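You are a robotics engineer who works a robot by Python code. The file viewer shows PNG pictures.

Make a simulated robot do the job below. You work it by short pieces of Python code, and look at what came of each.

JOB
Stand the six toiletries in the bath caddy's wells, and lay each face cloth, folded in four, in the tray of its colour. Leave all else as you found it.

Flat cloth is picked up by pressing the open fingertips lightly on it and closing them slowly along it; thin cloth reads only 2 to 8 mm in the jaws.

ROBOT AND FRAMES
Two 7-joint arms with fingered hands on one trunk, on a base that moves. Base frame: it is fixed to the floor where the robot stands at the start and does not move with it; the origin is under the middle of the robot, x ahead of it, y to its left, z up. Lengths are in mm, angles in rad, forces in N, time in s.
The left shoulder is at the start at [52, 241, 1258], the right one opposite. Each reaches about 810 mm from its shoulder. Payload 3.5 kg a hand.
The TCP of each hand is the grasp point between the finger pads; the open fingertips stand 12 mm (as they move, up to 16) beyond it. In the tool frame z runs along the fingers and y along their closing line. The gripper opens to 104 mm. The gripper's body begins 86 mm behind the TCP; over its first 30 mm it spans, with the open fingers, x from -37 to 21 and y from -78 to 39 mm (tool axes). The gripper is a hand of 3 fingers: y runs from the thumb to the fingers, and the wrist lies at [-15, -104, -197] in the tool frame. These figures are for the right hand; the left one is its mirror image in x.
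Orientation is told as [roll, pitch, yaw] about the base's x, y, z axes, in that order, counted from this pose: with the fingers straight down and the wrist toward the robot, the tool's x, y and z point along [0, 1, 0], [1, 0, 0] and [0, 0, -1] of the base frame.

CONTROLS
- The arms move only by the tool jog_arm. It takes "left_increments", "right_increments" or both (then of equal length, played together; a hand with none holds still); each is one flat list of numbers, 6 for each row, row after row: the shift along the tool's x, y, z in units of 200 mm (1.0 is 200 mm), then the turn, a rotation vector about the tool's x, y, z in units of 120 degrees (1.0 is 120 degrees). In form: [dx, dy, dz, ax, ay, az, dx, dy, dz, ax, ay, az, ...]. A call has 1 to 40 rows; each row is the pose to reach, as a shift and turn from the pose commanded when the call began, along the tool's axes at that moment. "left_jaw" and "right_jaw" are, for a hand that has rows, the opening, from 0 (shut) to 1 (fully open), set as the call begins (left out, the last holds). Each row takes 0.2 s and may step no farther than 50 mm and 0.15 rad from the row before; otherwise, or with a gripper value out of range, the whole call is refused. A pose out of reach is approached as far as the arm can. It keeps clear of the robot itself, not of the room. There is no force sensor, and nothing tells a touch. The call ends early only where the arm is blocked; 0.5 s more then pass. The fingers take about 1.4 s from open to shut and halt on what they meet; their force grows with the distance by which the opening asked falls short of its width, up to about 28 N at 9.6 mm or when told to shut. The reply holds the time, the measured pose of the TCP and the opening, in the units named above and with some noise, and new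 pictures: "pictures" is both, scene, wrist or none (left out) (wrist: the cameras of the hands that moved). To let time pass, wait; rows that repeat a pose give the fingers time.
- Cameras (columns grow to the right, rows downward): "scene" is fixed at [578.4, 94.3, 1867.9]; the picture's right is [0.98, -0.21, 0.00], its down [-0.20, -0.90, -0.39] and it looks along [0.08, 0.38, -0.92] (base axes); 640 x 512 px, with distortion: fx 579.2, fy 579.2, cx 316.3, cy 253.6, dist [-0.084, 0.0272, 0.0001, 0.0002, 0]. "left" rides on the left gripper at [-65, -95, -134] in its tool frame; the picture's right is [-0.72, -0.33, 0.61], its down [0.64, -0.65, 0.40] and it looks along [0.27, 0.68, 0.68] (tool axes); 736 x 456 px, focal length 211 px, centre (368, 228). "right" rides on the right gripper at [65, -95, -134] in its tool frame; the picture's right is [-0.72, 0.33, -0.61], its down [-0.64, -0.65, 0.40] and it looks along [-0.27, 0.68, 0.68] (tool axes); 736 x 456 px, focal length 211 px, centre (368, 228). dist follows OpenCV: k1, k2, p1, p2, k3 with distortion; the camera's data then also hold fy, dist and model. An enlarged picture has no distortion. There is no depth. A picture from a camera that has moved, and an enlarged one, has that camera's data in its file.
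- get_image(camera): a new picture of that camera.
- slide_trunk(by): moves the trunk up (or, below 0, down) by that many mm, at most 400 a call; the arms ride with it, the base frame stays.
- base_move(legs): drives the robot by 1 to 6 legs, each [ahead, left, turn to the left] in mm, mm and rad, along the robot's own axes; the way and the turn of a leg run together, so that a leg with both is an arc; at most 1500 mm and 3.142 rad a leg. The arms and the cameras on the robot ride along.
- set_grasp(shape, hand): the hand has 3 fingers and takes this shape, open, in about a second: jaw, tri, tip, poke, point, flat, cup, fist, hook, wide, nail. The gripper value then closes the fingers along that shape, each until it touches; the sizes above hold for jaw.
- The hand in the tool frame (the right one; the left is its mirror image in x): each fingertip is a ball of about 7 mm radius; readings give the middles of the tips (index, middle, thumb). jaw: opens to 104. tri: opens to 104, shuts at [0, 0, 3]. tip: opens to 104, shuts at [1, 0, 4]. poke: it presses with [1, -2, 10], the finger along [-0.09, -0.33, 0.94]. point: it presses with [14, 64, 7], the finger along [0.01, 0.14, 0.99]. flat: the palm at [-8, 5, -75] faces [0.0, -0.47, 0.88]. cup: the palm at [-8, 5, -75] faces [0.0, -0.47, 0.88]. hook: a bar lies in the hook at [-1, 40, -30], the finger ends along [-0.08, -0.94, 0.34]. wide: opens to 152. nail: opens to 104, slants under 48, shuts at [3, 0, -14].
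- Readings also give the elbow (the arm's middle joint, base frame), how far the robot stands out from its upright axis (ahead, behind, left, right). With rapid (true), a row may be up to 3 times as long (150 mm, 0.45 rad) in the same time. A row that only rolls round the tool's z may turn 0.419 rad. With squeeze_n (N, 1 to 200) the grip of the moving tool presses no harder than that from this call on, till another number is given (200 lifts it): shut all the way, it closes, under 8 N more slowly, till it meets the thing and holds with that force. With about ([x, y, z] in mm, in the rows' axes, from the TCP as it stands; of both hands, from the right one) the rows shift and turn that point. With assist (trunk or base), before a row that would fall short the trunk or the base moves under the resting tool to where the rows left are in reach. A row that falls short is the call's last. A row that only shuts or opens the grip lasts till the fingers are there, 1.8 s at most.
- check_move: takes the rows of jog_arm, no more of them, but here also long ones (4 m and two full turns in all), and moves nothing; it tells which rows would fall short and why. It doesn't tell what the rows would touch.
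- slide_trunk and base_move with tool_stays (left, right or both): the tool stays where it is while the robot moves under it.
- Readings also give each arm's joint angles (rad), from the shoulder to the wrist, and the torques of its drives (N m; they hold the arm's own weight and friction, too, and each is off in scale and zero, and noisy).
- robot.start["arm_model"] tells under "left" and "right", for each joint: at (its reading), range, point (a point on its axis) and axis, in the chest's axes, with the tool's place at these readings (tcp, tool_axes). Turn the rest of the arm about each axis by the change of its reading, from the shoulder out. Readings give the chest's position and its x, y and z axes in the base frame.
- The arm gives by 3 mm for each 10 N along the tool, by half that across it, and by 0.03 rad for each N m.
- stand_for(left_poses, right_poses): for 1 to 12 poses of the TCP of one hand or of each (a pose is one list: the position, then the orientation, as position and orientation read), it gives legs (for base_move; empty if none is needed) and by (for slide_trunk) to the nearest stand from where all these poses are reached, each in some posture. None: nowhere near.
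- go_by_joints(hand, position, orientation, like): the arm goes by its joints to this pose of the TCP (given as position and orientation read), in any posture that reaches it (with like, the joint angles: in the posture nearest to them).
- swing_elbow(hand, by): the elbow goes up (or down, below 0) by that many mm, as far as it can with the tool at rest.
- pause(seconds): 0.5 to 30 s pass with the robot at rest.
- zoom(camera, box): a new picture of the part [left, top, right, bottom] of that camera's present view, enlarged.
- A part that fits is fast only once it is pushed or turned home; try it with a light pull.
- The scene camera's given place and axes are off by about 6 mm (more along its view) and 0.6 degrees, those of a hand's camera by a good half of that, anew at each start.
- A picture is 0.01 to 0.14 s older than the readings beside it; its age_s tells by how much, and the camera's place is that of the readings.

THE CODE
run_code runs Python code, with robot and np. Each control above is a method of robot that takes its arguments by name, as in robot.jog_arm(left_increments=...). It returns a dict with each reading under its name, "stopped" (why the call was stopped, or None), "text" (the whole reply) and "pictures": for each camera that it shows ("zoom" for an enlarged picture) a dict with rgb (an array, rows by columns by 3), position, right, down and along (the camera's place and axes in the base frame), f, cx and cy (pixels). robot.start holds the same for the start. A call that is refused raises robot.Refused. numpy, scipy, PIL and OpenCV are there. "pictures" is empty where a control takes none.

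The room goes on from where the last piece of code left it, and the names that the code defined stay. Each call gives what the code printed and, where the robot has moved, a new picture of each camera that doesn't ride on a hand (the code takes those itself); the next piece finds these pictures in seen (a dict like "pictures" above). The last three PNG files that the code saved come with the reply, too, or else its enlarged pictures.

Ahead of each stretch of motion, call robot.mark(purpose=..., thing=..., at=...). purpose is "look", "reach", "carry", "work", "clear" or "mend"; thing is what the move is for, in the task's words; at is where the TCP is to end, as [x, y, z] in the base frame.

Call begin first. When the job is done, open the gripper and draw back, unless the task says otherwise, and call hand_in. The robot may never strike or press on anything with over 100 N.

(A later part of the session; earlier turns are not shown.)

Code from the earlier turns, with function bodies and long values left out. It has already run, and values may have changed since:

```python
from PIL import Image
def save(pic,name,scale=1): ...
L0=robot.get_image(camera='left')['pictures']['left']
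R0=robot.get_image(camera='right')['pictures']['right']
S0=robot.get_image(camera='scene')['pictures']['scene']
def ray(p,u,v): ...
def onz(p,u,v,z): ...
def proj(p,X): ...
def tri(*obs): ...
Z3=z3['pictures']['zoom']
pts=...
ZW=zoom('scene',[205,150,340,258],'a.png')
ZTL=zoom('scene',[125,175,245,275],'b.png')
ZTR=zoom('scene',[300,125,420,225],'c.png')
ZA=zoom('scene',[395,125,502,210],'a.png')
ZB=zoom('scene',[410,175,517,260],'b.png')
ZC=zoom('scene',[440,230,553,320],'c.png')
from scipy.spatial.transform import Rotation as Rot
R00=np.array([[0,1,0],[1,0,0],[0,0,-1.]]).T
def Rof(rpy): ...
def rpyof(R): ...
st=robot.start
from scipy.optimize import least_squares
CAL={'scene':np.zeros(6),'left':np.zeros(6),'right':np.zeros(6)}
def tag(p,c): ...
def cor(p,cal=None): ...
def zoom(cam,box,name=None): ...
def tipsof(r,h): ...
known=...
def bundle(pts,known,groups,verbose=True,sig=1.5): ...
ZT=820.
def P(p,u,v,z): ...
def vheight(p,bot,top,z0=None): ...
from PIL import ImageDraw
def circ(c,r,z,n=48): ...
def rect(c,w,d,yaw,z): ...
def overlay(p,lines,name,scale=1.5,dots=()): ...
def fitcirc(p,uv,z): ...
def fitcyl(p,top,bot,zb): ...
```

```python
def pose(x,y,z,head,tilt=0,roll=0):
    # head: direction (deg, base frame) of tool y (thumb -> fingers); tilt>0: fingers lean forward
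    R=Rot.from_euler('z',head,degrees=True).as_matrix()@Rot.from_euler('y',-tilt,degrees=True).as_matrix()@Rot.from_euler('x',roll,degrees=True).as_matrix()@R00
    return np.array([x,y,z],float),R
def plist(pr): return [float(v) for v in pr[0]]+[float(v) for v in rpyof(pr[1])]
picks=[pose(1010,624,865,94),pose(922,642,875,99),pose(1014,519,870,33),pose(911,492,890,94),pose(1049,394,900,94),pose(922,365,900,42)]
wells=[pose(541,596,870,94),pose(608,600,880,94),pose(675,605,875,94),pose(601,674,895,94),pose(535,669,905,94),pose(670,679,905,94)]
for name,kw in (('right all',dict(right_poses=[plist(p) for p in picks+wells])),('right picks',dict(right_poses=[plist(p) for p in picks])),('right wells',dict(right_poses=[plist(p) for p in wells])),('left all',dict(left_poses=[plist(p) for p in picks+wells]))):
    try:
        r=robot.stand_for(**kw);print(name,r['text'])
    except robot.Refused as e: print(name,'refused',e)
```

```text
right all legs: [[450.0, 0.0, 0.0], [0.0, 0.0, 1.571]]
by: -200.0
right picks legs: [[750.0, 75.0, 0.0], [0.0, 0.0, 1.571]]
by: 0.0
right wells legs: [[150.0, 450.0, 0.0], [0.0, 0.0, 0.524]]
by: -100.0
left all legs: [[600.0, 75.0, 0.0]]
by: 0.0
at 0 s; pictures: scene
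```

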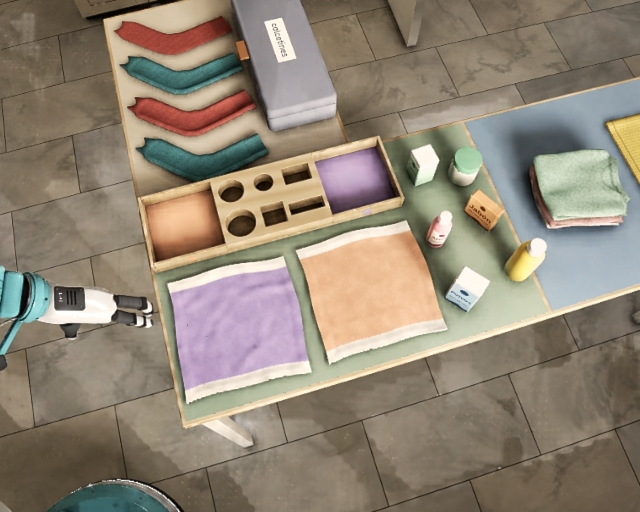

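```python
AM=robot.start['arm_model']
def fk(h,q,full=False):
    m=AM[h];R=np.eye(3);t=np.zeros(3);pts_=[];axs=[]
    for a,p,q0,qi in zip(m['axis'],m['point'],m['at'],q):
        a=np.array(a);a=a/np.linalg.norm(a);p=np.array(p)
        pts_.append(R@p+t);axs.append(R@a)
        Ri=Rot.from_rotvec(a*(qi-q0)).as_matrix();ti=p-Ri@p
        t=R@ti+t;R=R@Ri
    T=R@np.array(m['tcp'])+t;Rt=R@np.array(m['tool_axes']).T
    return (T,Rt,np.array(pts_),np.array(axs)) if full else (T,Rt)
def chest_of(r): return np.array(r['chest position']),np.array(r['chest axes']).T
cp,cR=chest_of(st)
for h in('left','right'):
    T,Rt=fk(h,st[h+'_joint angles']);print(cp+cR@T,rpyof(cR@Rt))
def ik(h,chest,pr,q0,iters=60,pull=0.02):
    cp,cR=chest;T=cR.T@(pr[0]-cp);Rd=cR.T@pr[1]
    rg=np.array(AM[h]['range']);q=np.array(q0,float);mid=rg.mean(1);half=(rg[:,1]-rg[:,0])/2
    for i in range(iters):
        t,R,pp,ax=fk(h,q,True)
        e=np.r_[(T-t)/200,Rot.from_matrix(Rd@R.T).as_rotvec()]
        J=np.vstack([np.cross(ax,t-pp).T/200,ax.T])
        Ji=J.T@np.linalg.inv(J@J.T+1e-3*np.eye(6))
        g=-pull*((q-mid)/half)**5*5
        dq=Ji@e+(np.eye(7)-Ji@J)@g*(i<iters-8)
        n=np.abs(dq).max()
        q=np.clip(q+dq*min(1,0.3/max(n,1e-9)),rg[:,0]+0.02,rg[:,1]-0.02)
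    t,R,pp,ax=fk(h,q,True)
    err=np.linalg.norm(T-t)+200*np.linalg.norm(Rot.from_matrix(Rd@R.T).as_rotvec())
    return q,err,cp+cR@pp[3]
def chest_at(x,y,head,dz=0,fw=27.4,pitch=0.088):
    Rz=Rot.from_euler('z',head,degrees=True).as_matrix()
    return np.array([x,y,0])+Rz@np.array([fw,0,1259.7+dz]),Rz@Rot.from_euler('y',pitch).as_matrix()
qr=st['right_joint angles'];ql=st['left_joint angles']
np.set_printoptions(precision=2)
for sx,sy,dz in ((650,75,0),(650,75,-100),(700,75,-100)):
    print('stand',sx,sy,dz)
    for p in picks+wells:
        q,e,el=ik('right',chest_at(sx,sy,94,dz),p,qr);print(p[0],q,round(e,1),el.round())
for ys in (800,850,900,950):
    print(ys,robot.stand_for(right_poses=[plist(pose(1000,ys,870,90)),plist(pose(1000,400,870,90))])['text'])
```

```text
[ 317.5  388.5 1009.7] [-0.  0. -0.]
[ 480.9    0.2 1093.3] [-0. -0.  0.]
stand 650 75 0
[1010.  624.  865.] [ 0.95  1.12 -1.26  1.56  0.84 -0.68  0.7 ] 0.0 [1136.  281. 1162.]
[922. 642. 875.] [ 1.01  0.95 -1.26  1.59  0.76 -0.82  0.75] 0.0 [1104.  317. 1145.]
[1014.  519.  870.] [ 0.85  1.11 -1.26  1.98  0.48 -1.58  2.01] 0.0 [1136.  273. 1149.]
[911. 492. 890.] [ 0.82  1.25 -1.31  2.24  0.39 -1.04  1.28] 0.0 [1157.  245. 1173.]
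[1049.  394.  900.] [ 0.71  1.82 -1.5   2.31  0.1  -0.49  1.5 ] 0.0 [1187.  134. 1298.]
[922. 365. 900.] [ 0.71  1.09 -1.44  2.49  0.26 -1.99  2.28] 39.0 [1132.  256. 1125.]
[541. 596. 870.] [ 1.12 -0.06 -1.46  1.17  0.39 -1.29  1.34] 0.0 [ 822.  393. 1107.]
[608. 600. 880.] [ 1.12  0.17 -1.44  1.43  0.42 -1.33  1.33] 0.0 [ 892.  401. 1106.]
[675. 605. 875.] [ 1.08  0.37 -1.41  1.58  0.42 -1.29  1.28] 0.0 [ 952.  391. 1103.]
[601. 674. 895.] [ 1.21  0.04 -1.38  1.04  0.52 -1.15  1.13] 0.0 [ 850.  412. 1131.]
[535. 669. 905.] [ 1.26 -0.21 -1.41  0.75  0.54 -1.11  1.12] 0.0 [ 778.  400. 1149.]
[670. 679. 905.] [ 1.2   0.26 -1.35  1.26  0.55 -1.17  1.1 ] 0.0 [ 917.  412. 1130.]
stand 650 75 -100
[1010.  624.  865.] [ 1.07  1.22 -1.15  1.73  1.   -0.91  0.62] 0.0 [1153.  271. 1097.]
[922. 642. 875.] [ 1.16  1.03 -1.18  1.75  0.92 -1.04  0.69] 0.0 [1120.  317. 1082.]
[1014.  519.  870.] [ 1.15  1.22 -1.32  2.15  0.71 -1.74  1.97] 0.0 [1151.  275. 1101.]
[911. 492. 890.] [ 1.02  1.35 -1.19  2.4   0.72 -1.21  1.16] 0.0 [1169.  239. 1112.]
[1049.  394.  900.] [ 0.89  2.08 -1.33  2.47  0.82 -0.51  0.94] 0.0 [1169.   76. 1247.]
[922. 365. 900.] [ 1.59  1.17 -1.91  2.49  0.82 -1.99  2.52] 152.7 [1143.  300. 1139.]
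[541. 596. 870.] [ 1.37 -0.01 -1.5   1.36  0.63 -1.45  1.39] 0.0 [ 835.  425. 1073.]
[608. 600. 880.] [ 1.38  0.21 -1.48  1.59  0.66 -1.47  1.38] 0.0 [ 902.  430. 1077.]
[675. 605. 875.] [ 1.33  0.42 -1.44  1.74  0.65 -1.44  1.32] 0.0 [ 964.  418. 1069.]
[601. 674. 895.] [ 1.4   0.1  -1.39  1.21  0.7  -1.33  1.14] 0.0 [ 867.  433. 1087.]
[535. 669. 905.] [ 1.45 -0.13 -1.41  0.95  0.72 -1.3   1.14] 0.0 [ 798.  423. 1102.]
[670. 679. 905.] [ 1.4   0.31 -1.36  1.4   0.74 -1.34  1.1 ] 0.0 [ 931.  430. 1088.]
stand 700 75 -100
[1010.  624.  865.] [ 1.1   1.14 -1.17  1.8   0.89 -1.    0.77] 0.0 [1189.  290. 1087.]
[922. 642. 875.] [ 1.19  0.92 -1.22  1.77  0.84 -1.12  0.81] 0.0 [1148.  340. 1074.]
[1014.  519.  870.] [ 1.29  1.08 -1.48  2.17  0.75 -1.83  2.11] 0.0 [1177.  314. 1101.]
[911. 492. 890.] [ 1.11  1.16 -1.27  2.42  0.66 -1.38  1.27] 0.0 [1193.  285. 1090.]
[1049.  394.  900.] [ 0.9   1.98 -1.29  2.49  0.67 -0.71  1.15] 73.2 [1228.   96. 1229.]
[922. 365. 900.] [ 1.76  0.78 -2.03  2.49  1.07 -1.99  2.88] 118.0 [1114.  385. 1168.]
[541. 596. 870.] [ 1.37 -0.19 -1.49  1.12  0.63 -1.41  1.36] 0.0 [ 831.  411. 1078.]
[608. 600. 880.] [ 1.39  0.05 -1.49  1.42  0.66 -1.46  1.39] 0.0 [ 902.  430. 1079.]
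[675. 605. 875.] [ 1.35  0.26 -1.47  1.61  0.65 -1.45  1.36] 0.0 [ 967.  428. 1071.]
[601. 674. 895.] [ 1.42 -0.09 -1.4   0.99  0.7  -1.29  1.13] 0.0 [ 863.  426. 1093.]
[535. 669. 905.] [ 1.48 -0.38 -1.41  0.55  0.74 -1.19  1.05] 9.2 [ 780.  395. 1115.]
[670. 679. 905.] [ 1.42  0.15 -1.38  1.25  0.72 -1.33  1.12] 0.0 [ 934.  435. 1091.]
800 legs: [[675.0, 150.0, 0.0], [0.0, 0.0, 1.571]]
by: 0.0
850 legs: None
by: None
900 legs: None
by: None
950 legs: None
by: None
at 0 s; pictures: scene
```

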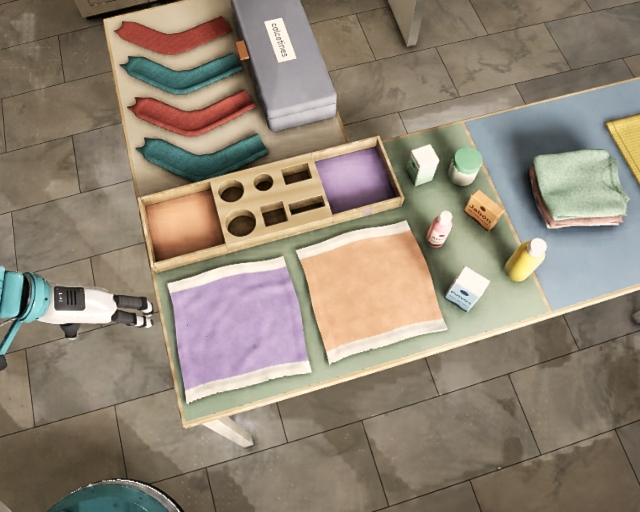

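```python
def margin(h,q):
    rg=np.array(AM[h]['range']);return np.minimum(q-rg[:,0],rg[:,1]-q)
pk=[pose(1010,624,868,105),pose(922,642,880,99),pose(1014,519,872,33),pose(911,492,895,110),pose(1049,394,905,110),pose(922,365,903,42),pose(922,365,980,42),pose(1014,519,950,33)]
wl=[pose(541,596,872,125),pose(608,600,884,94),pose(675,605,876,94),pose(601,674,899,120),pose(535,669,909,120),pose(670,679,907,94),pose(535,669,990,120),pose(601,674,990,120)]
for sx,sy,hd in ((600,20,94),(620,40,94),(640,40,94),(640,20,94),(660,40,94),(600,40,85),(640,40,100),(660,20,100),(700,20,105)):
    out=[]
    for p in pk+wl:
        q,e,el=ik('right',chest_at(sx,sy,hd,0),p,qr,iters=40);out.append((e,margin('right',q).min(),q[3]))
    out=np.array(out);print(sx,sy,hd,'err',out[:,0].round(0).astype(int),'\n   marg',out[:,1],'\n   elbow',out[:,2])
```

```text
600 20 94 err [ 0  0  0  0  0  0 48  0  0  0  0  0  0  0  0  0] 
   marg [1.03 1.21 0.59 0.58 0.57 0.08 0.02 0.45 0.55 0.66 0.84 0.52 0.29 0.67 0.39 0.6 ] 
   elbow [1.07 1.24 1.72 1.93 1.95 2.44 2.49 1.86 1.1  1.32 1.42 0.77 0.52 1.01 0.77 0.97]
620 40 94 err [ 0  0  0  0  0  2 86  0  0  0  0  0  0  0  0  0] 
   marg [1.22 1.13 0.53 0.48 0.46 0.02 0.02 0.39 0.52 0.63 0.81 0.53 0.31 0.67 0.39 0.6 ] 
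   elbow [1.25 1.39 1.82 2.04 2.06 2.49 2.49 1.96 1.16 1.36 1.48 0.9  0.67 1.11 0.87 1.08]
640 40 94 err [ 0  0  0  0  0  0 79  0  0  0  0  0  0  0  0  0] 
   marg [1.21 1.1  0.48 0.45 0.4  0.02 0.02 0.34 0.46 0.56 0.76 0.46 0.2  0.61 0.31 0.53] 
   elbow [1.3  1.41 1.84 2.06 2.12 2.49 2.49 1.98 1.08 1.3  1.44 0.82 0.5  1.06 0.76 1.01]
640 20 94 err [ 0  0  0  0  0  0 45  0  0  0  0  0 15  0  0  0] 
   marg [1.15 1.22 0.49 0.53 0.45 0.08 0.02 0.36 0.41 0.53 0.72 0.36 0.06 0.54 0.19 0.46] 
   elbow [1.18 1.29 1.75 1.98 2.06 2.43 2.49 1.89 0.95 1.19 1.34 0.58 0.15 0.9  0.47 0.84]
660 40 94 err [ 0  0  0  0  0  0 70  0  0  0  0  0  4  0  0  0] 
   marg [1.17 1.09 0.43 0.44 0.34 0.03 0.02 0.3  0.38 0.5  0.7  0.39 0.06 0.54 0.21 0.47] 
   elbow [1.34 1.43 1.85 2.08 2.17 2.48 2.49 1.99 1.   1.23 1.39 0.73 0.26 1.   0.61 0.94]
600 40 85 err [ 0  0  0  0  0  0 15  0  0  0  0  0 45  0  0  0] 
   marg [0.93 1.06 0.55 0.64 0.59 0.13 0.02 0.42 0.33 0.46 0.64 0.23 0.02 0.43 0.09 0.35] 
   elbow [0.96 1.14 1.65 1.88 1.92 2.38 2.49 1.78 0.95 1.19 1.31 0.48 0.17 0.84 0.44 0.78]
640 40 100 err [  0   0   0   0   0  38 130   0   0   0   0   0   0   0   0   0] 
   marg [1.1  0.98 0.51 0.38 0.36 0.02 0.02 0.38 0.62 0.71 0.76 0.67 0.46 0.79 0.52 0.72] 
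   elbow [1.41 1.53 1.93 2.14 2.15 2.49 2.49 2.07 1.25 1.45 1.57 1.05 0.85 1.24 1.01 1.21]
660 20 100 err [ 0  0  0  0  0  4 80  0  0  0  0  0  0  0  0  0] 
   marg [1.16 1.07 0.47 0.43 0.35 0.02 0.02 0.33 0.52 0.62 0.8  0.53 0.25 0.68 0.37 0.61] 
   elbow [1.35 1.44 1.86 2.09 2.16 2.49 2.49 2.   1.06 1.29 1.44 0.81 0.45 1.06 0.73 1.  ]
700 20 105 err [ 0  0  0  0  0 14 93  0  0  0  0  0  0  0  0  0] 
   marg [1.   0.95 0.4  0.34 0.23 0.02 0.02 0.26 0.52 0.62 0.75 0.57 0.26 0.71 0.39 0.64] 
   elbow [1.51 1.56 1.95 2.18 2.29 2.49 2.49 2.09 1.04 1.27 1.45 0.85 0.43 1.09 0.72 1.03]
at 0 s; pictures: none, as the robot has not moved
```

```python
LAST=robot.start
def leg_to(x,y,head):
    x0,y0,h0=LAST['robot x, y, heading'];th=np.radians(head)-h0
    d=Rot.from_euler('z',-h0).apply([x-x0,y-y0,0])[:2]
    V=np.eye(2) if abs(th)<1e-4 else np.array([[np.sin(th),-(1-np.cos(th))],[1-np.cos(th),np.sin(th)]])/th
    a=np.linalg.solve(V,d);return [float(a[0]),float(a[1]),float(th)]
def brief(r,hs=('left','right')):
    print('t',r['time'],'stopped',r['stopped'],'base',r['robot x, y, heading'],'chest',r['chest position'])
    for h in hs: print(' ',h,r[h+'_position'],np.degrees(r[h+'_orientation']).round(1),'w',r[h+'_gripper_width'],'q',r[h+'_joint angles'],'elbow',r[h+'_elbow'])
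leg=leg_to(590,15,94);print(leg)
robot.mark(purpose='reach',thing='toiletries (stand at the table)',at=[556,496,1093])
LAST=r=robot.base_move(legs=[leg]);brief(r);print(r['text'])
R1=tag(robot.get_image(camera='right')['pictures']['right'],'right');save(R1,'a.png',1.5)
L1=tag(robot.get_image(camera='left')['pictures']['left'],'left');save(L1,'b.png',1.5)
```

```text
[458.33178372841076, -470.761102707712, 1.6386094968746698]
t 4.5 stopped None base [588.1, 19.1, 1.642] chest [585.2, 53.4, 1260.1]
  left [176.4, 309.2, 1009.7] [ 0.  -0.1 94.4] w 103.7 q [-0.417, 0.799, 0.695, 2.51, 0.948, -1.497, 0.321] elbow [118.0, -37.5, 1076.2]
  right [549.6, 500.3, 1093.8] [ 0.  -0.1 94.3] w 103.5 q [1.454, 0.218, -1.243, 1.841, 0.773, -1.827, 1.37] elbow [838.4, 391.1, 1206.6]
time: 4.5
left_position: [176.4, 309.2, 1009.7]
left_orientation: [0.0, -0.001, 1.647]
left_gripper_width: 103.7
left_shape: jaw
left_fingertips: [[-6.3, 58.5, 3.5], [10.4, 58.3, 4.2], [0.2, -59.4, 1.9]]
left_joint angles: [-0.417, 0.799, 0.695, 2.51, 0.948, -1.497, 0.321]
left_joint torques: [1.53, 6.4, 3.69, 2.81, -0.07, 0.6, 0.07]
left_elbow: [118.0, -37.5, 1076.2]
right_position: [549.6, 500.3, 1093.8]
right_orientation: [0.0, -0.001, 1.646]
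right_gripper_width: 103.5
right_shape: jaw
right_fingertips: [[5.7, 58.4, 2.9], [-11.6, 58.7, 3.9], [-0.2, -59.4, 2.6]]
right_joint angles: [1.454, 0.218, -1.243, 1.841, 0.773, -1.827, 1.37]
right_joint torques: [12.03, -0.13, 6.16, 1.12, -0.53, 0.23, -0.01]
right_elbow: [838.4, 391.1, 1206.6]
trunk travel left (down, up): [-354.0, 400.0]
robot x, y, heading: [588.1, 19.1, 1.642]
stands out: [557.0, 240.0, 543.0, 338.0]
chest position: [585.2, 53.4, 1260.1]
chest axes: [[-0.0749, 0.9933, -0.088], [-0.9972, -0.0753, -0.0002], [-0.0068, 0.0878, 0.9961]]
cut short: leg 1
at 4 s; pictures: scene, a.png, b.png
```

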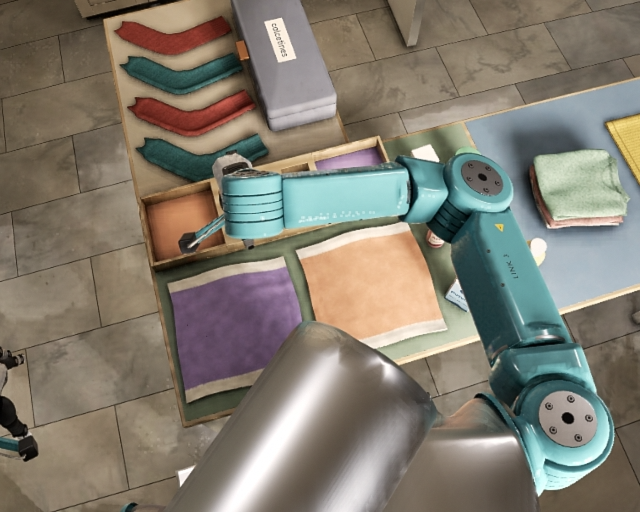

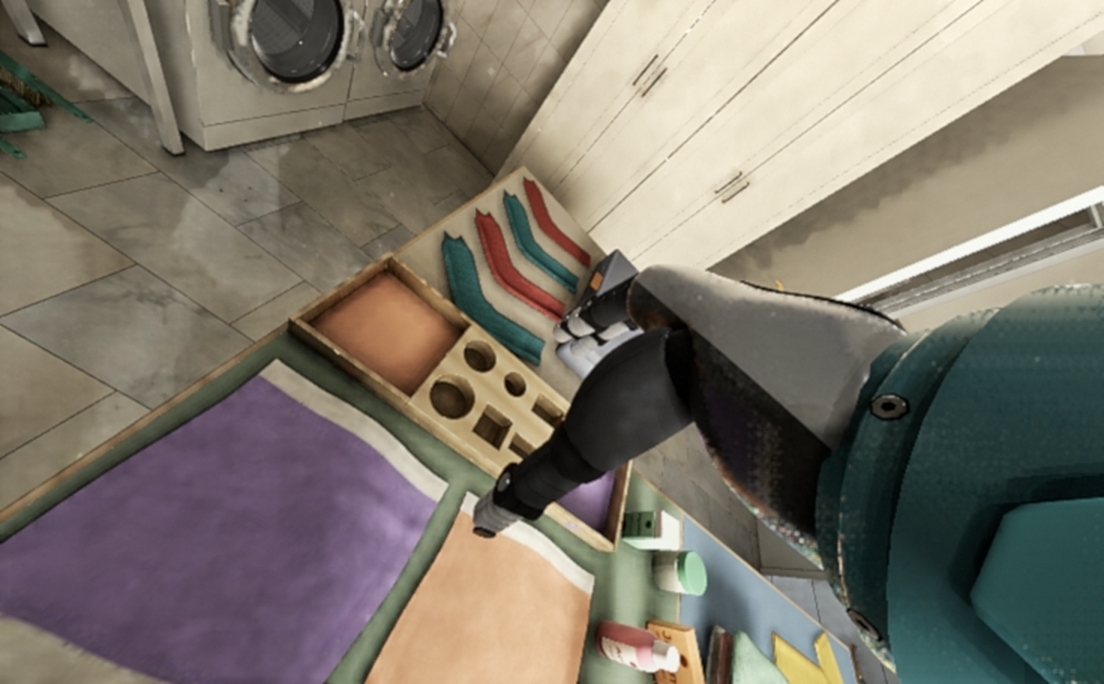

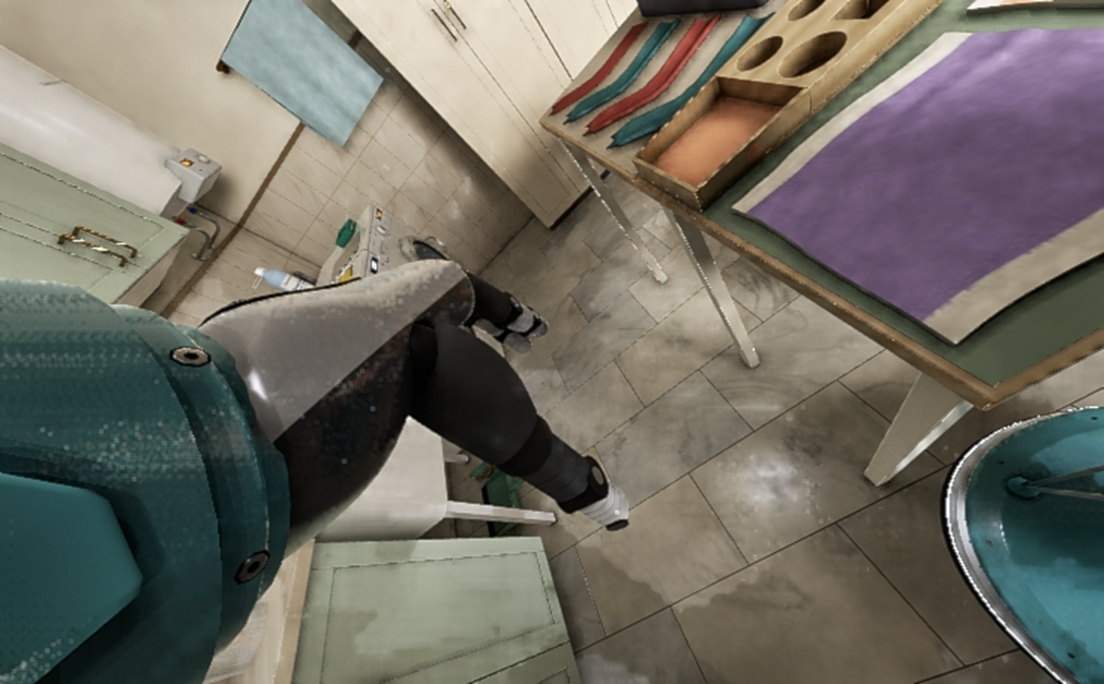

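```python
R1a=zoom('right',[175,155,345,300],'a.png')
R1b=zoom('right',[255,215,400,325],'b.png')
R1c=zoom('right',[360,320,520,456],'c.png')
```

```text
at 4 s; pictures: a.png, b.png, c.png
```

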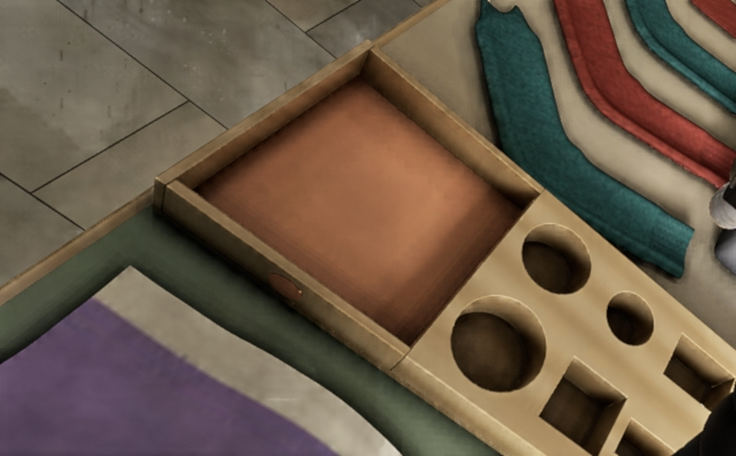

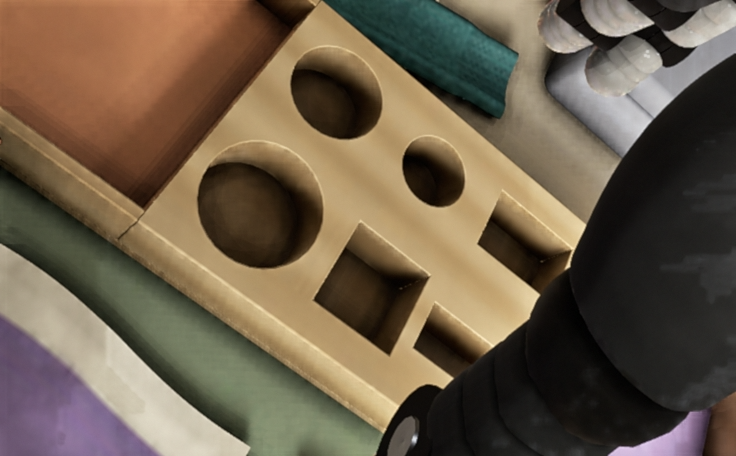

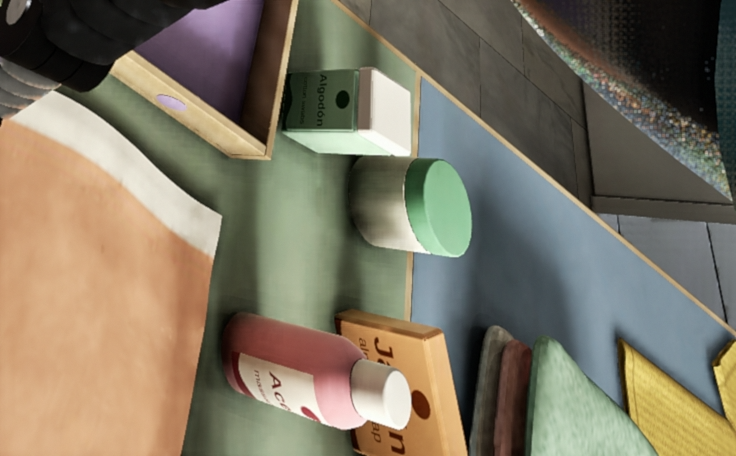

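```python
L1a=zoom('left',[410,0,660,155],'a.png')
L1b=zoom('left',[560,170,736,330],'b.png')
```

```text
at 4 s; pictures: a.png, b.png
```

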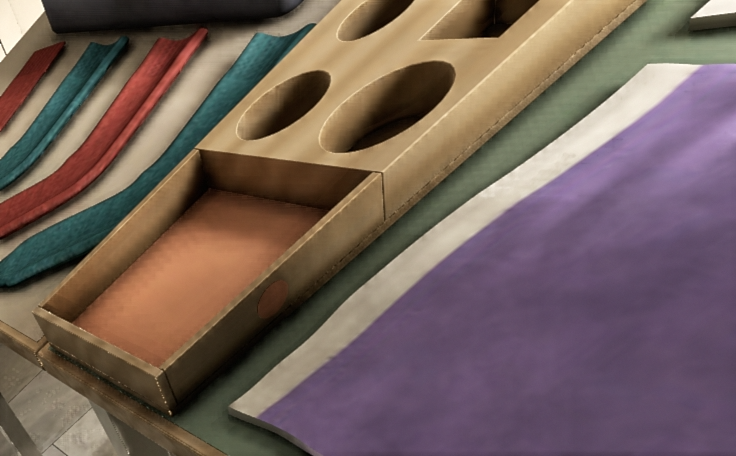

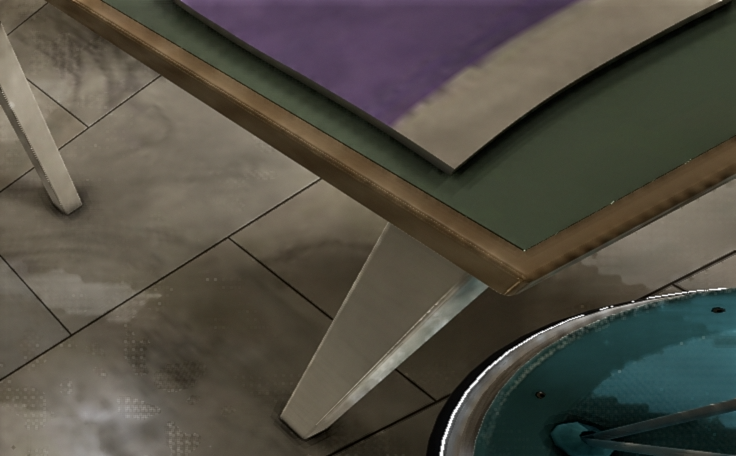

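```python
pts.pop('table_corner',None)
pts['P_far_right']+=[(R1b,248,446),(L1a,648,64)]
pts['P_far_left']=[(Z3,38,180),(R1a,130,266),(L1a,229,406)]
pts['P_near_left']+=[(L1b,454,168)]
pts['O_far_right']+=[(R1c,222,215)]
pts['dot']+=[(R1c,171,102),(ZTR,354,443)]
pts['dot2']=[(ZTL,357,430),(R1a,286,286),(L1a,272,299)]
pts['sq0']=[(ZW,260,269),(R1b,360,221),(R1a,574,356)]
pts['sq1']=[(ZW,367,240),(R1b,431,276),(R1a,627,398)]
pts['sq2']=[(ZW,396,337),(R1b,390,355)]
pts['sq3']=[(ZW,288,365),(R1b,313,299),(R1a,539,415),(L1a,421,39)]
pts['rc0']=[(ZW,359,92),(R1b,503,190),(R1a,682,335)]
pts['rc3']=[(ZW,382,167),(R1b,477,243),(R1a,663,373)]
pts['sl0']=[(ZW,392,256),(R1b,435,301)]
pts['sl3']=[(ZW,410,310),(R1b,413,347)]
pts['trayin']=[(ZTL,530,352),(R1b,144,209),(L1a,376,171)]
pts['trayfl']=[(ZTL,96,123),(R1a,369,49)]
pts['traynr']=[(ZTR,543,373),(R1c,270,156)]
plane=[k for k in pts if k[:2] in('P_','O_')]
top=['sq0','sq1','sq2','sq3','rc0','rc3','sl0','sl3','trayin','trayfl','traynr']
np.set_printoptions(precision=1)
cal,PX,gz=bundle(pts,known,[(plane,1.0),(top,0.3)])
CAL.update(cal)
```

```text
cost 109.9983268257657 n 175
scene [-0.81, 0.19, 0.13] [-2.7  0.2  0.7]
left [-0.1, 0.33, 0.17] [0.3 1.8 0.2]
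right [0.3, -0.11, -0.13] [ 3.8 -0.5 -1.3]
P_far_right [606.5 520.4 825.4] sd [1.5 1.7 2.7] [[-1.1, 0.1], [-0.2, 1.0], [1.1, 1.3], [-1.0, -0.3]]
P_near_right [611.6 288.6 824.8] sd [1.7 1.1 2.6] [[0.1, 0.2], [-0.3, -1.0], [1.1, -0.7]]
P_near_left [383.7 283.  825.1] sd [0.9 0.7 2.6] [[-0.5, -1.1], [0.4, 0.9], [0.5, 0.0]]
O_far_left [633.  527.7 825.1] sd [1.8 2.  2.7] [[-0.5, -0.2], [0.2, -0.0]]
O_far_right [862.5 543.4 824.9] sd [3.  2.4 2.7] [[0.8, -0.3], [-0.9, -0.4], [-0.5, 0.8]]
O_near_right [875.5 312.2 825.3] sd [3.2 1.8 2.7] [[0.6, 0.4], [-0.6, 0.1], [0.1, 0.6]]
O_near_left [646.4 295.7 824.5] sd [1.9 1.2 2.7] [[-0.3, 0.9], [-0.2, -1.4], [0.3, -0.8]]
dot [787.2 573.4 838.2] sd [2.5 2.4 3. ] [[0.7, -0.2], [0.4, -0.4], [-0.1, -0.8], [-0.1, 0.5]]
P_far_left [379.  513.1 825.6] sd [0.7 1.3 2.6] [[0.6, -0.2], [0.3, 0.8], [-0.9, 0.8]]
dot2 [434.  547.5 839.2] sd [0.8 1.6 2.7] [[0.5, -0.2], [-0.7, 0.4], [-1.0, -0.2]]
sq0 [581.3 622.1 853.8] sd [1.3 2.2 2.6] [[0.0, 0.2], [0.1, -0.3], [0.2, 0.1]]
sq1 [627.4 625.5 853.8] sd [1.5 2.3 2.6] [[0.4, 0.8], [-0.2, -0.7], [0.9, -0.4]]
sq2 [630.3 579.6 853.8] sd [1.5 2.  2.6] [[0.0, -0.6], [-0.6, 0.5]]
sq3 [584.1 577.2 853.7] sd [1.3 1.9 2.6] [[-1.4, -1.1], [-0.4, -1.8], [-0.8, -0.8], [73.5, -0.5]]
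rc0 [638.  695.9 853.8] sd [1.7 2.7 2.6] [[0.6, 0.6], [-0.2, 0.1], [0.5, -2.1]]
rc3 [640.3 658.4 853.8] sd [1.6 2.5 2.6] [[0.2, 0.1], [0.0, -0.2], [-0.1, -0.1]]
sl0 [636.1 616.3 853.8] sd [1.6 2.2 2.6] [[0.2, -0.0], [-0.3, -0.2]]
sl3 [638.3 590.3 853.8] sd [1.6 2.1 2.6] [[0.0, -0.2], [-0.2, 0.1]]
trayin [503.8 558.2 853.9] sd [1.  1.7 2.6] [[0.7, 0.1], [0.6, 2.8], [-3.5, 1.1]]
trayfl [354.2 690.2 853.8] sd [1.1 2.3 2.6] [[-0.8, 0.8], [2.1, 0.5]]
traynr [863.2 580.1 853.8] sd [2.8 2.5 2.6] [[-0.4, -0.6], [-0.1, 1.1]]
gz [825.1 853.8] [2.6 2.6]
known [[-2.4, 0.1], [-2.1, 0.8], [3.5, -5.2], [0.1, 0.3], [0.7, -0.2], [-3.2, -4.6], [0.6, 1.2], [1.0, 0.9], [0.0, -12.0]]
at 4 s; pictures: none, as the robot has not moved
```

```python
pts['sq3']=pts['sq3'][:3];pts['sq0']+=[(L1a,421,39)]
cal,PX,gz=bundle(pts,known,[(plane,1.0),(top,0.3)],verbose=False);CAL.update(cal);print(gz)
ZT=820.
print('jar',fitcyl(ZA,[(354,195),(430,132),(519,200),(440,271),(375,150),(495,154)],[(315,292),(325,328),(360,356),(400,365),(440,356),(465,335)],822))
from scipy.spatial.transform import Slerp
CMD={}
def meas(h,r=None):
    r=r or LAST;return np.array(r[h+'_position'],float),Rof(r[h+'_orientation'])
def dense(start,wps,rad=40,n=60):
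    W=[start]+list(wps);Ps=np.array([w[0] for w in W]);N=len(W)-1
    rv=np.array([Rot.from_matrix(w[1]@start[1].T).as_rotvec() for w in W])
    Q=np.hstack([Ps,rv*300]);L=np.linalg.norm(np.diff(Q,axis=0),axis=1)+1e-9
    rads=rad if np.ndim(rad) else [rad]*N
    out=[Q[0]];t=np.linspace(0,1,n)[1:,None]
    for i in range(1,N):
        a=Q[i]+(Q[i-1]-Q[i])*min(rads[i-1]/L[i-1],0.5 if i>1 else 1);b=Q[i]+(Q[i+1]-Q[i])*min(rads[i-1]/L[i],0.5 if i<N-1 else 1)
        out+=list(out[-1]+(a-out[-1])*t);out+=list((1-t)**2*a+2*t*(1-t)*Q[i]+t*t*b)
    out+=list(out[-1]+(Q[-1]-out[-1])*t)
    return np.array(out)
def timing(Qs,v,w,v0,v1,acc):
    ds=np.max([np.maximum(np.linalg.norm(np.diff(Q[:,:3],axis=0),axis=1),np.linalg.norm(np.diff(Q[:,3:],axis=0),axis=1)/300*v/w) for Q in Qs],axis=0)
    s=np.r_[0,np.cumsum(ds+1e-9)];S=s[-1];g=np.linspace(0,S,400)
    vel=np.minimum(v,np.minimum(np.sqrt(v0**2+2*acc*g),np.sqrt(v1**2+2*acc*(S-g))))
    t=np.r_[0,np.cumsum(np.diff(g)/((vel[1:]+vel[:-1])/2))];n=max(1,int(np.ceil(t[-1])))
    sk=np.interp(np.arange(1,n+1)*t[-1]/n,t,g)
    return [np.stack([np.interp(sk,s,Q[:,j]) for j in range(6)],1) for Q in Qs]
def torows(start,K):
    rows=[]
    for k in K:
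        R=Rot.from_rotvec(k[3:]/300).as_matrix()@start[1]
        rows+=list(start[1].T@(k[:3]-start[0])/200)+list(Rot.from_matrix(start[1].T@R).as_rotvec()/np.radians(120))
    return [float(x) for x in rows]
def move(paths,jaws={},v=44,w=0.135,v0=8,v1=4,acc=12,rad=40,hold=0,pre=0,cmd=False,check=False,quiet=False,**kw):
    global LAST
    hs=list(paths);starts={h:(CMD[h] if cmd and h in CMD else meas(h)) for h in hs}
    Ks=timing([dense(starts[h],paths[h],rad) for h in hs],v,w,v0,v1,acc)
    args={}
    for h,K in zip(hs,Ks):
        K=np.vstack([np.r_[starts[h][0],0,0,0]]*pre+[K]+[K[-1]]*hold);args[h+'_increments']=torows(starts[h],K)
    if check:
        r=robot.check_move(**args);print(len(K),'rows:',r['text']);return r
    for h in jaws: args[h+'_jaw']=float(np.clip(jaws[h]/104,0,1))
    LAST=r=robot.jog_arm(**args,**kw)
    for h in hs: CMD[h]=paths[h][-1]
    if not quiet: brief(r,hs)
    extra=[l for l in r['text'].split('\n') if not l.startswith(('time','left_','right_','trunk travel','robot x','stands out','chest '))]
    if extra: print(extra)
    return r
def grip(jaws,n=1,**kw):
    global LAST
    args={}
    for h in jaws: args[h+'_increments']=[0.]*6*n;args[h+'_jaw']=float(np.clip(jaws[h]/104,0,1))
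    LAST=r=robot.jog_arm(**args,**kw);brief(r,list(jaws))
    for h in jaws: print('  tips',r[h+'_fingertips'])
    return r
def snap(cam):
    return tag(robot.get_image(camera=cam)['pictures'][cam],cam)
def zoomat(cam,X,half,name=None,ref=None):
    # zoom round world point X; half = half-width in mm at that range
    p=ref or snap(cam);q=cor(p);u,v=proj(q,X)[0];H,W=p['rgb'].shape[:2]
    d=(np.array(X)-q['position'])@q['along'];hw=max(half*p['f']/d,W/12);hh=hw*H/W
    u=np.clip(u,hw,W-hw);v=np.clip(v,hh,H-hh)
    return zoom(cam,[u-hw,v-hh,u+hw,v+hh],name)
def tcp_for(x,y,z,head,off=(0,0),**k):
    p,R=pose(x,y,z,head,**k);return p-R@np.array([off[0],off[1],0]),R
pre=tcp_for(1007,624,935,105,(-1.5,0))
path=[pose(900,600,1030,103),pre]
move({'right':path},check=True,rad=120)
```

```text
[825.9 855.4]
jar (array([1004. ,  622.9,  884.6,   27.5,   28.1]), np.float64(0.571065511882427))
15 rows: every row is in reach
right fingertips at the last pose, as now bent (base frame): [[986.0, 679.0, 932.0], [1002.0, 684.0, 931.0], [1022.0, 567.0, 933.0]]
at 4 s; pictures: scene
```

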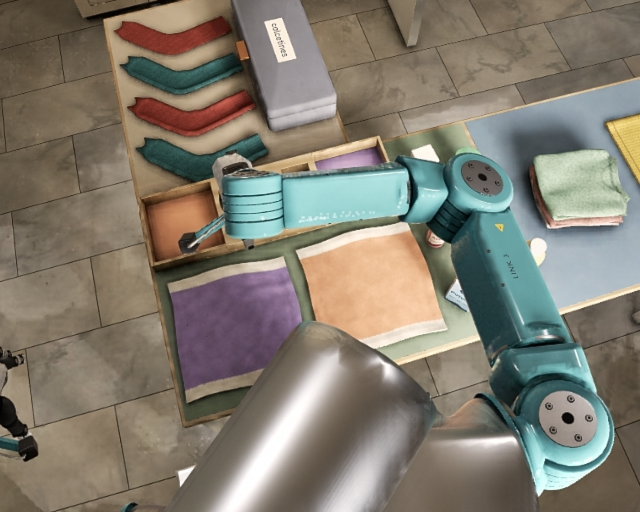

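```python
pre=tcp_for(1005,623,935,105,(-1.5,0))
robot.mark(purpose='reach',thing='jar with the green lid',at=[1005,623,883])
move({'right':[pose(930,610,1030,103),pre]},jaws={'right':82},rad=120)
print(LAST['right_fingertips'])
R2=snap('right');save(R2,'a.png',1.5)
R2a=zoomat('right',[1005,623,860],80,'b.png',R2)
R2b=zoomat('right',[920,640,860],80,'c.png',R2)
```

```text
t 7.9 stopped None base [588.2, 19.3, 1.642] chest [584.8, 54.5, 1260.2]
  right [1005.4, 621.0, 935.9] [  0.1   0.  104.8] w 83.0 q [1.031, 1.093, -1.049, 1.253, 1.395, -0.798, -0.112] elbow [1069.3, 249.8, 1175.0]
["right joints allow a turn about the tool's z of: [2.269, -0.698]"]
[[5.9, 48.1, 3.8], [-10.6, 48.1, 4.6], [-0.6, -48.1, 2.5]]
at 8 s; pictures: scene, a.png, b.png, c.png
```

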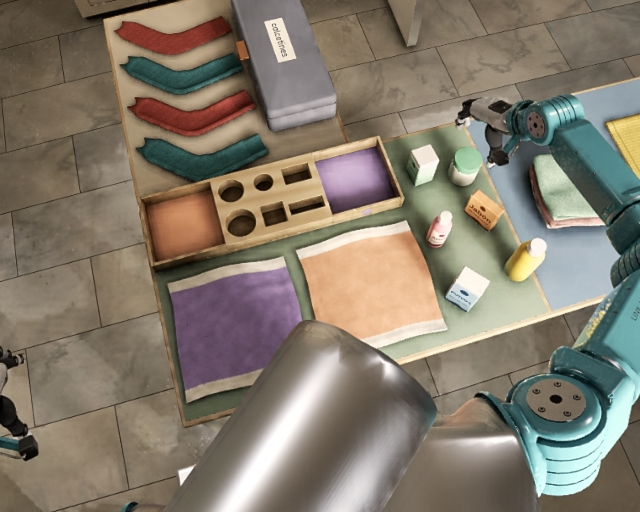

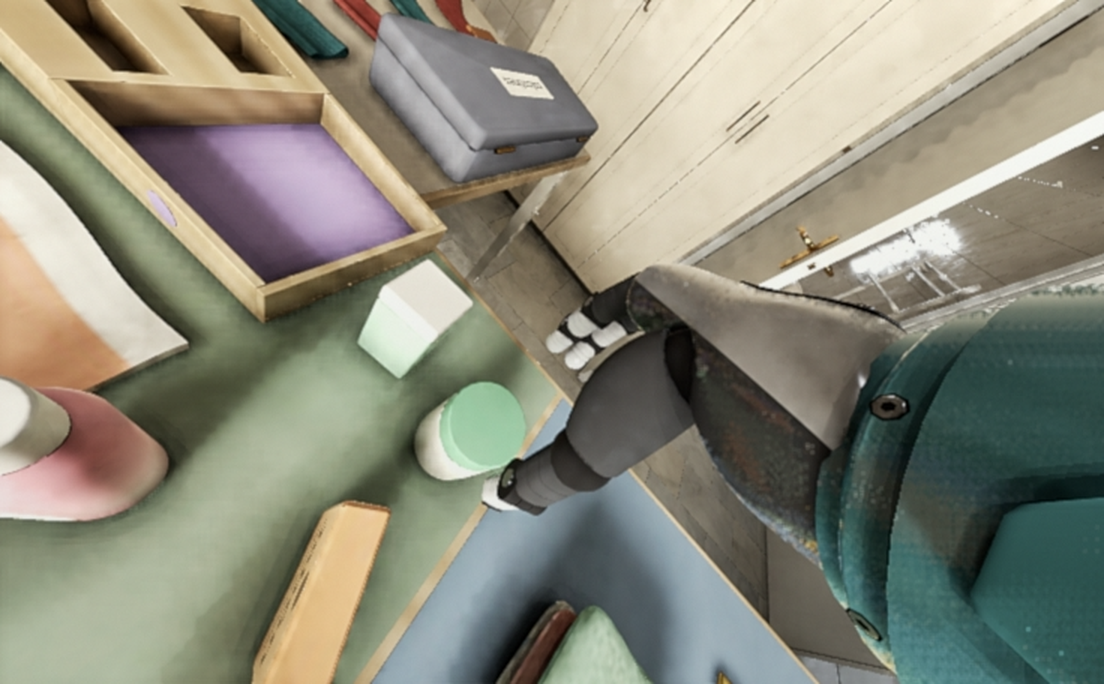

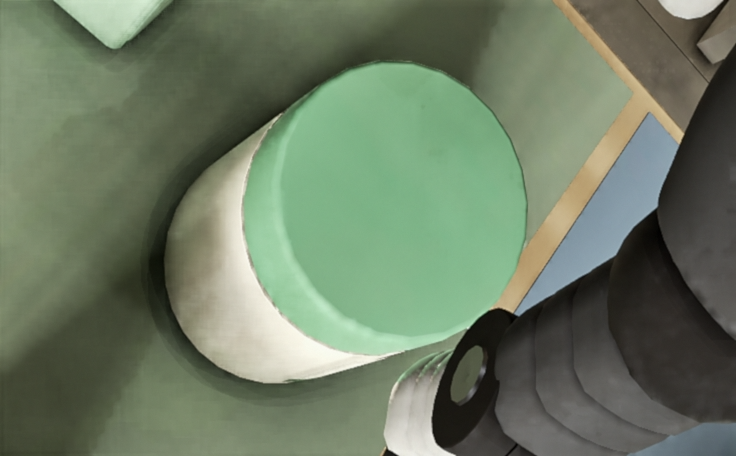

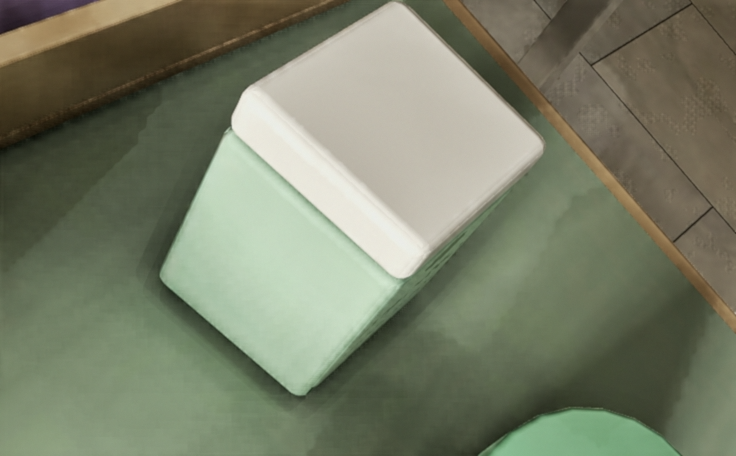

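```python
R2c=zoom('right',[90,120,320,262],'a.png')
R2d=zoom('right',[10,0,240,142],'b.png')
S2=zoom('scene',[430,90,537,175],'c.png')
t2=tipsof(LAST,'right');print(proj(cor(S2),t2))
```

```text
[[173.6 231.8]
 [215.1 214. ]
 [354.5 445.9]]
at 8 s; pictures: a.png, b.png, c.png
```

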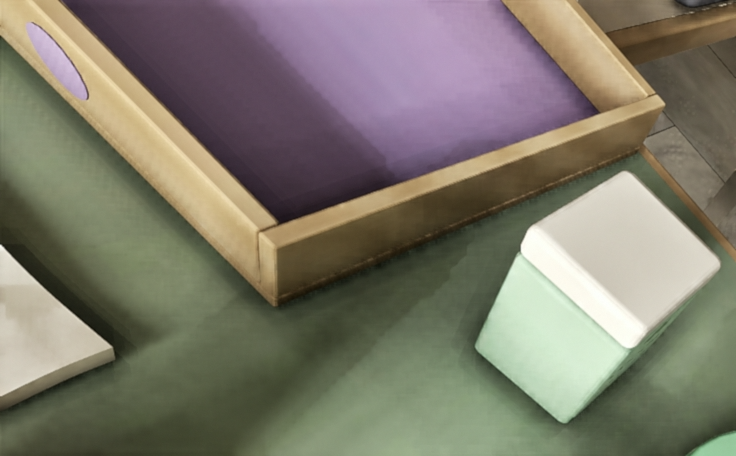

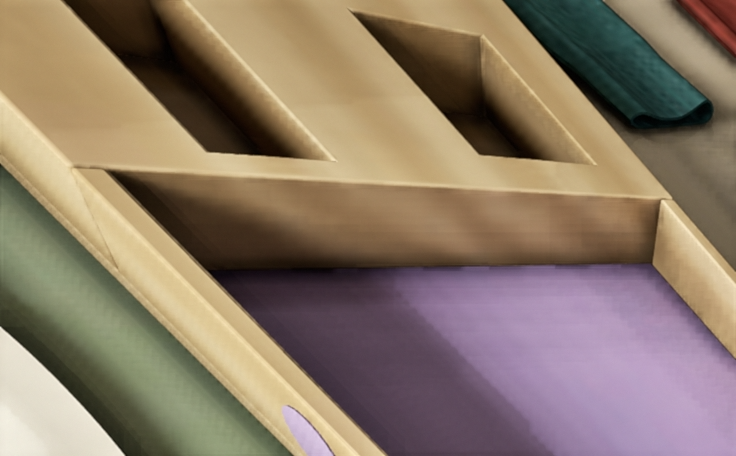

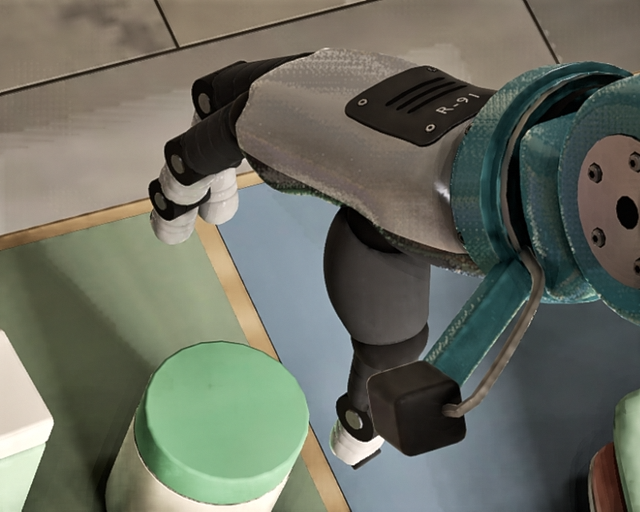

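```python
known+=[(S2,t2[0],173,225,4),(S2,t2[1],217,205,4),(S2,t2[2],352,444,5)]
pts['O_far_right']+=[(R2c,113,347)]
pts['dot']+=[(R2c,58,61)]
pts['traynr']+=[(R2c,275,245)]
pts['trayfr']=[(ZTR,417,55),(R2c,665,104)]
pts['botnr']=[(ZTR,531,414),(R2c,276,306)]
pts['rc0']+=[(R2d,482,35)];pts['rc3']+=[(R2d,349,10)]
pts['rc1']=[(ZW,486,60),(R2d,597,164)];pts['rc2']=[(ZW,509,134),(R2d,479,154)]
pts['sl1']=[(ZW,555,214),(R2d,336,161)];pts['sl2']=[(ZW,571,266),(R2d,206,152)]
pts['floorfr']=[(ZTR,401,110),(R2c,601,111)]
pts.pop('floorfr')
pts['blkfr']=[(ZW,504,14),(R2d,671,198)]
top+=['trayfr','rc1','rc2','sl1','sl2','blkfr']
cal,PX,gz=bundle(pts,known,[(plane,1.0),(top,0.3)]);CAL.update(cal)
```

```text
cost 23.621811633119624 n 225
scene [-0.81, 0.08, 0.27] [-2.   1.4  3.8]
left [0.03, 0.32, -0.01] [ 0.2  2.  -0.2]
right [0.35, -0.04, -0.05] [ 3.4  0.  -3.3]
P_far_right [604.8 518.6 829.2] sd [0.7 0.8 1.3] [[-1.3, -0.2], [-0.1, 0.4], [0.8, -0.1], [0.6, 0.5]]
P_near_right [609.5 288.  828.5] sd [1.  0.8 1.5] [[-0.1, 0.2], [-0.3, -1.4], [1.3, -1.0]]
P_near_left [383.  282.9 829. ] sd [0.7 0.6 1.5] [[-0.7, -1.2], [-0.3, 0.7], [0.5, 0.5]]
O_far_left [630.9 525.5 828.9] sd [1.  1.3 1.6] [[-0.8, -0.2], [0.3, -0.2]]
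O_far_right [858.3 540.5 829.4] sd [0.6 0.6 1.3] [[0.1, -0.6], [-1.3, -0.4], [-1.0, 0.4], [-0.0, 0.6]]
O_near_right [871.7 311.1 829.2] sd [1.5 1.  1.6] [[0.7, 0.0], [-0.8, 0.2], [0.7, 0.2]]
O_near_left [644.1 295.  828.3] sd [1.1 0.9 1.6] [[-0.4, 0.8], [-0.3, -1.8], [0.6, -1.2]]
dot [784.1 570.1 842.7] sd [0.6 0.6 1.2] [[0.5, -0.4], [1.0, -0.5], [-0.2, -0.6], [-0.6, 0.2], [-0.0, 0.1]]
P_far_left [378.9 511.5 829.3] sd [0.6 0.8 1.5] [[0.8, -0.1], [0.1, 0.0], [-0.2, 0.6]]
dot2 [433.6 545.7 842.6] sd [0.6 0.9 1.7] [[0.6, -0.2], [-0.7, -0.5], [-0.2, -0.0]]
sq0 [580.1 618.5 858.6] sd [0.6 0.7 1.1] [[0.1, 0.5], [0.1, -0.3], [0.2, 0.2], [-0.6, -0.5]]
sq1 [625.8 621.9 858.7] sd [0.6 0.7 1.1] [[0.3, 0.8], [-0.1, -0.7], [1.0, -0.4]]
sq2 [628.6 576.4 858.7] sd [0.6 0.7 1.1] [[-0.1, -0.6], [-0.5, 0.6]]
sq3 [583.4 573.5 858.7] sd [0.6 0.7 1.1] [[0.1, -0.3], [-0.0, -0.2], [-0.5, 0.4]]
rc0 [636.4 691.7 858.7] sd [0.6 0.6 1. ] [[0.3, 0.6], [-0.0, -0.0], [0.6, -2.2], [-0.3, 0.5]]
rc3 [638.8 654.6 858.6] sd [0.6 0.5 1. ] [[0.3, -0.0], [0.3, -0.1], [0.2, -0.0], [0.0, -0.5]]
sl0 [634.4 612.7 858.7] sd [0.7 0.7 1.1] [[0.1, -0.0], [-0.1, -0.1]]
sl3 [636.6 586.9 858.7] sd [0.6 0.7 1.1] [[-0.1, -0.2], [-0.1, 0.3]]
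trayin [502.8 555.6 858.7] sd [0.5 0.6 1.1] [[-0.1, 0.0], [0.1, 1.7], [-1.7, -0.5]]
trayfl [354.8 686.9 858.7] sd [0.8 0.9 1.1] [[-0.5, 1.0], [2.2, -0.3]]
traynr [859.4 576.3 858.6] sd [0.6 0.7 1.1] [[-0.8, -0.7], [0.2, 2.1], [0.1, -0.1]]
trayfr [849.7 726.2 858.7] sd [0.7 0.9 1.1] [[0.0, -0.1], [-0.1, 0.0]]
botnr [859.9 576.1 823.2] sd [0.7 0.7 1.5] [[0.2, 0.3], [0.2, -0.3]]
rc1 [691.9 695.9 858.7] sd [0.7 0.7 1.1] [[-0.6, -0.7], [-0.8, 1.2]]
rc2 [693.9 658.4 858.7] sd [0.6 0.7 1. ] [[0.0, -0.1], [-0.1, 0.0]]
sl1 [704.3 617.6 858.7] sd [0.6 0.6 1. ] [[-0.4, -1.2], [-0.7, 0.8]]
sl2 [705.6 591.8 858.6] sd [0.6 0.6 1. ] [[0.5, 0.5], [0.3, -0.6]]
blkfr [704.2 716.  858.7] sd [0.7 0.8 1.1] [[-0.5, 0.5], [0.2, 0.6]]
gz [829.  858.7] [1.3 1. ]
known [[-0.4, -0.4], [-0.2, 0.2], [4.6, -4.5], [0.5, 1.2], [1.0, 0.5], [-4.1, -4.2], [1.0, 0.3], [1.1, -0.2], [3.1, -17.6], [3.7, 2.0], [1.2, 4.1], [6.4, -3.1]]
at 8 s; pictures: none, as the robot has not moved
```

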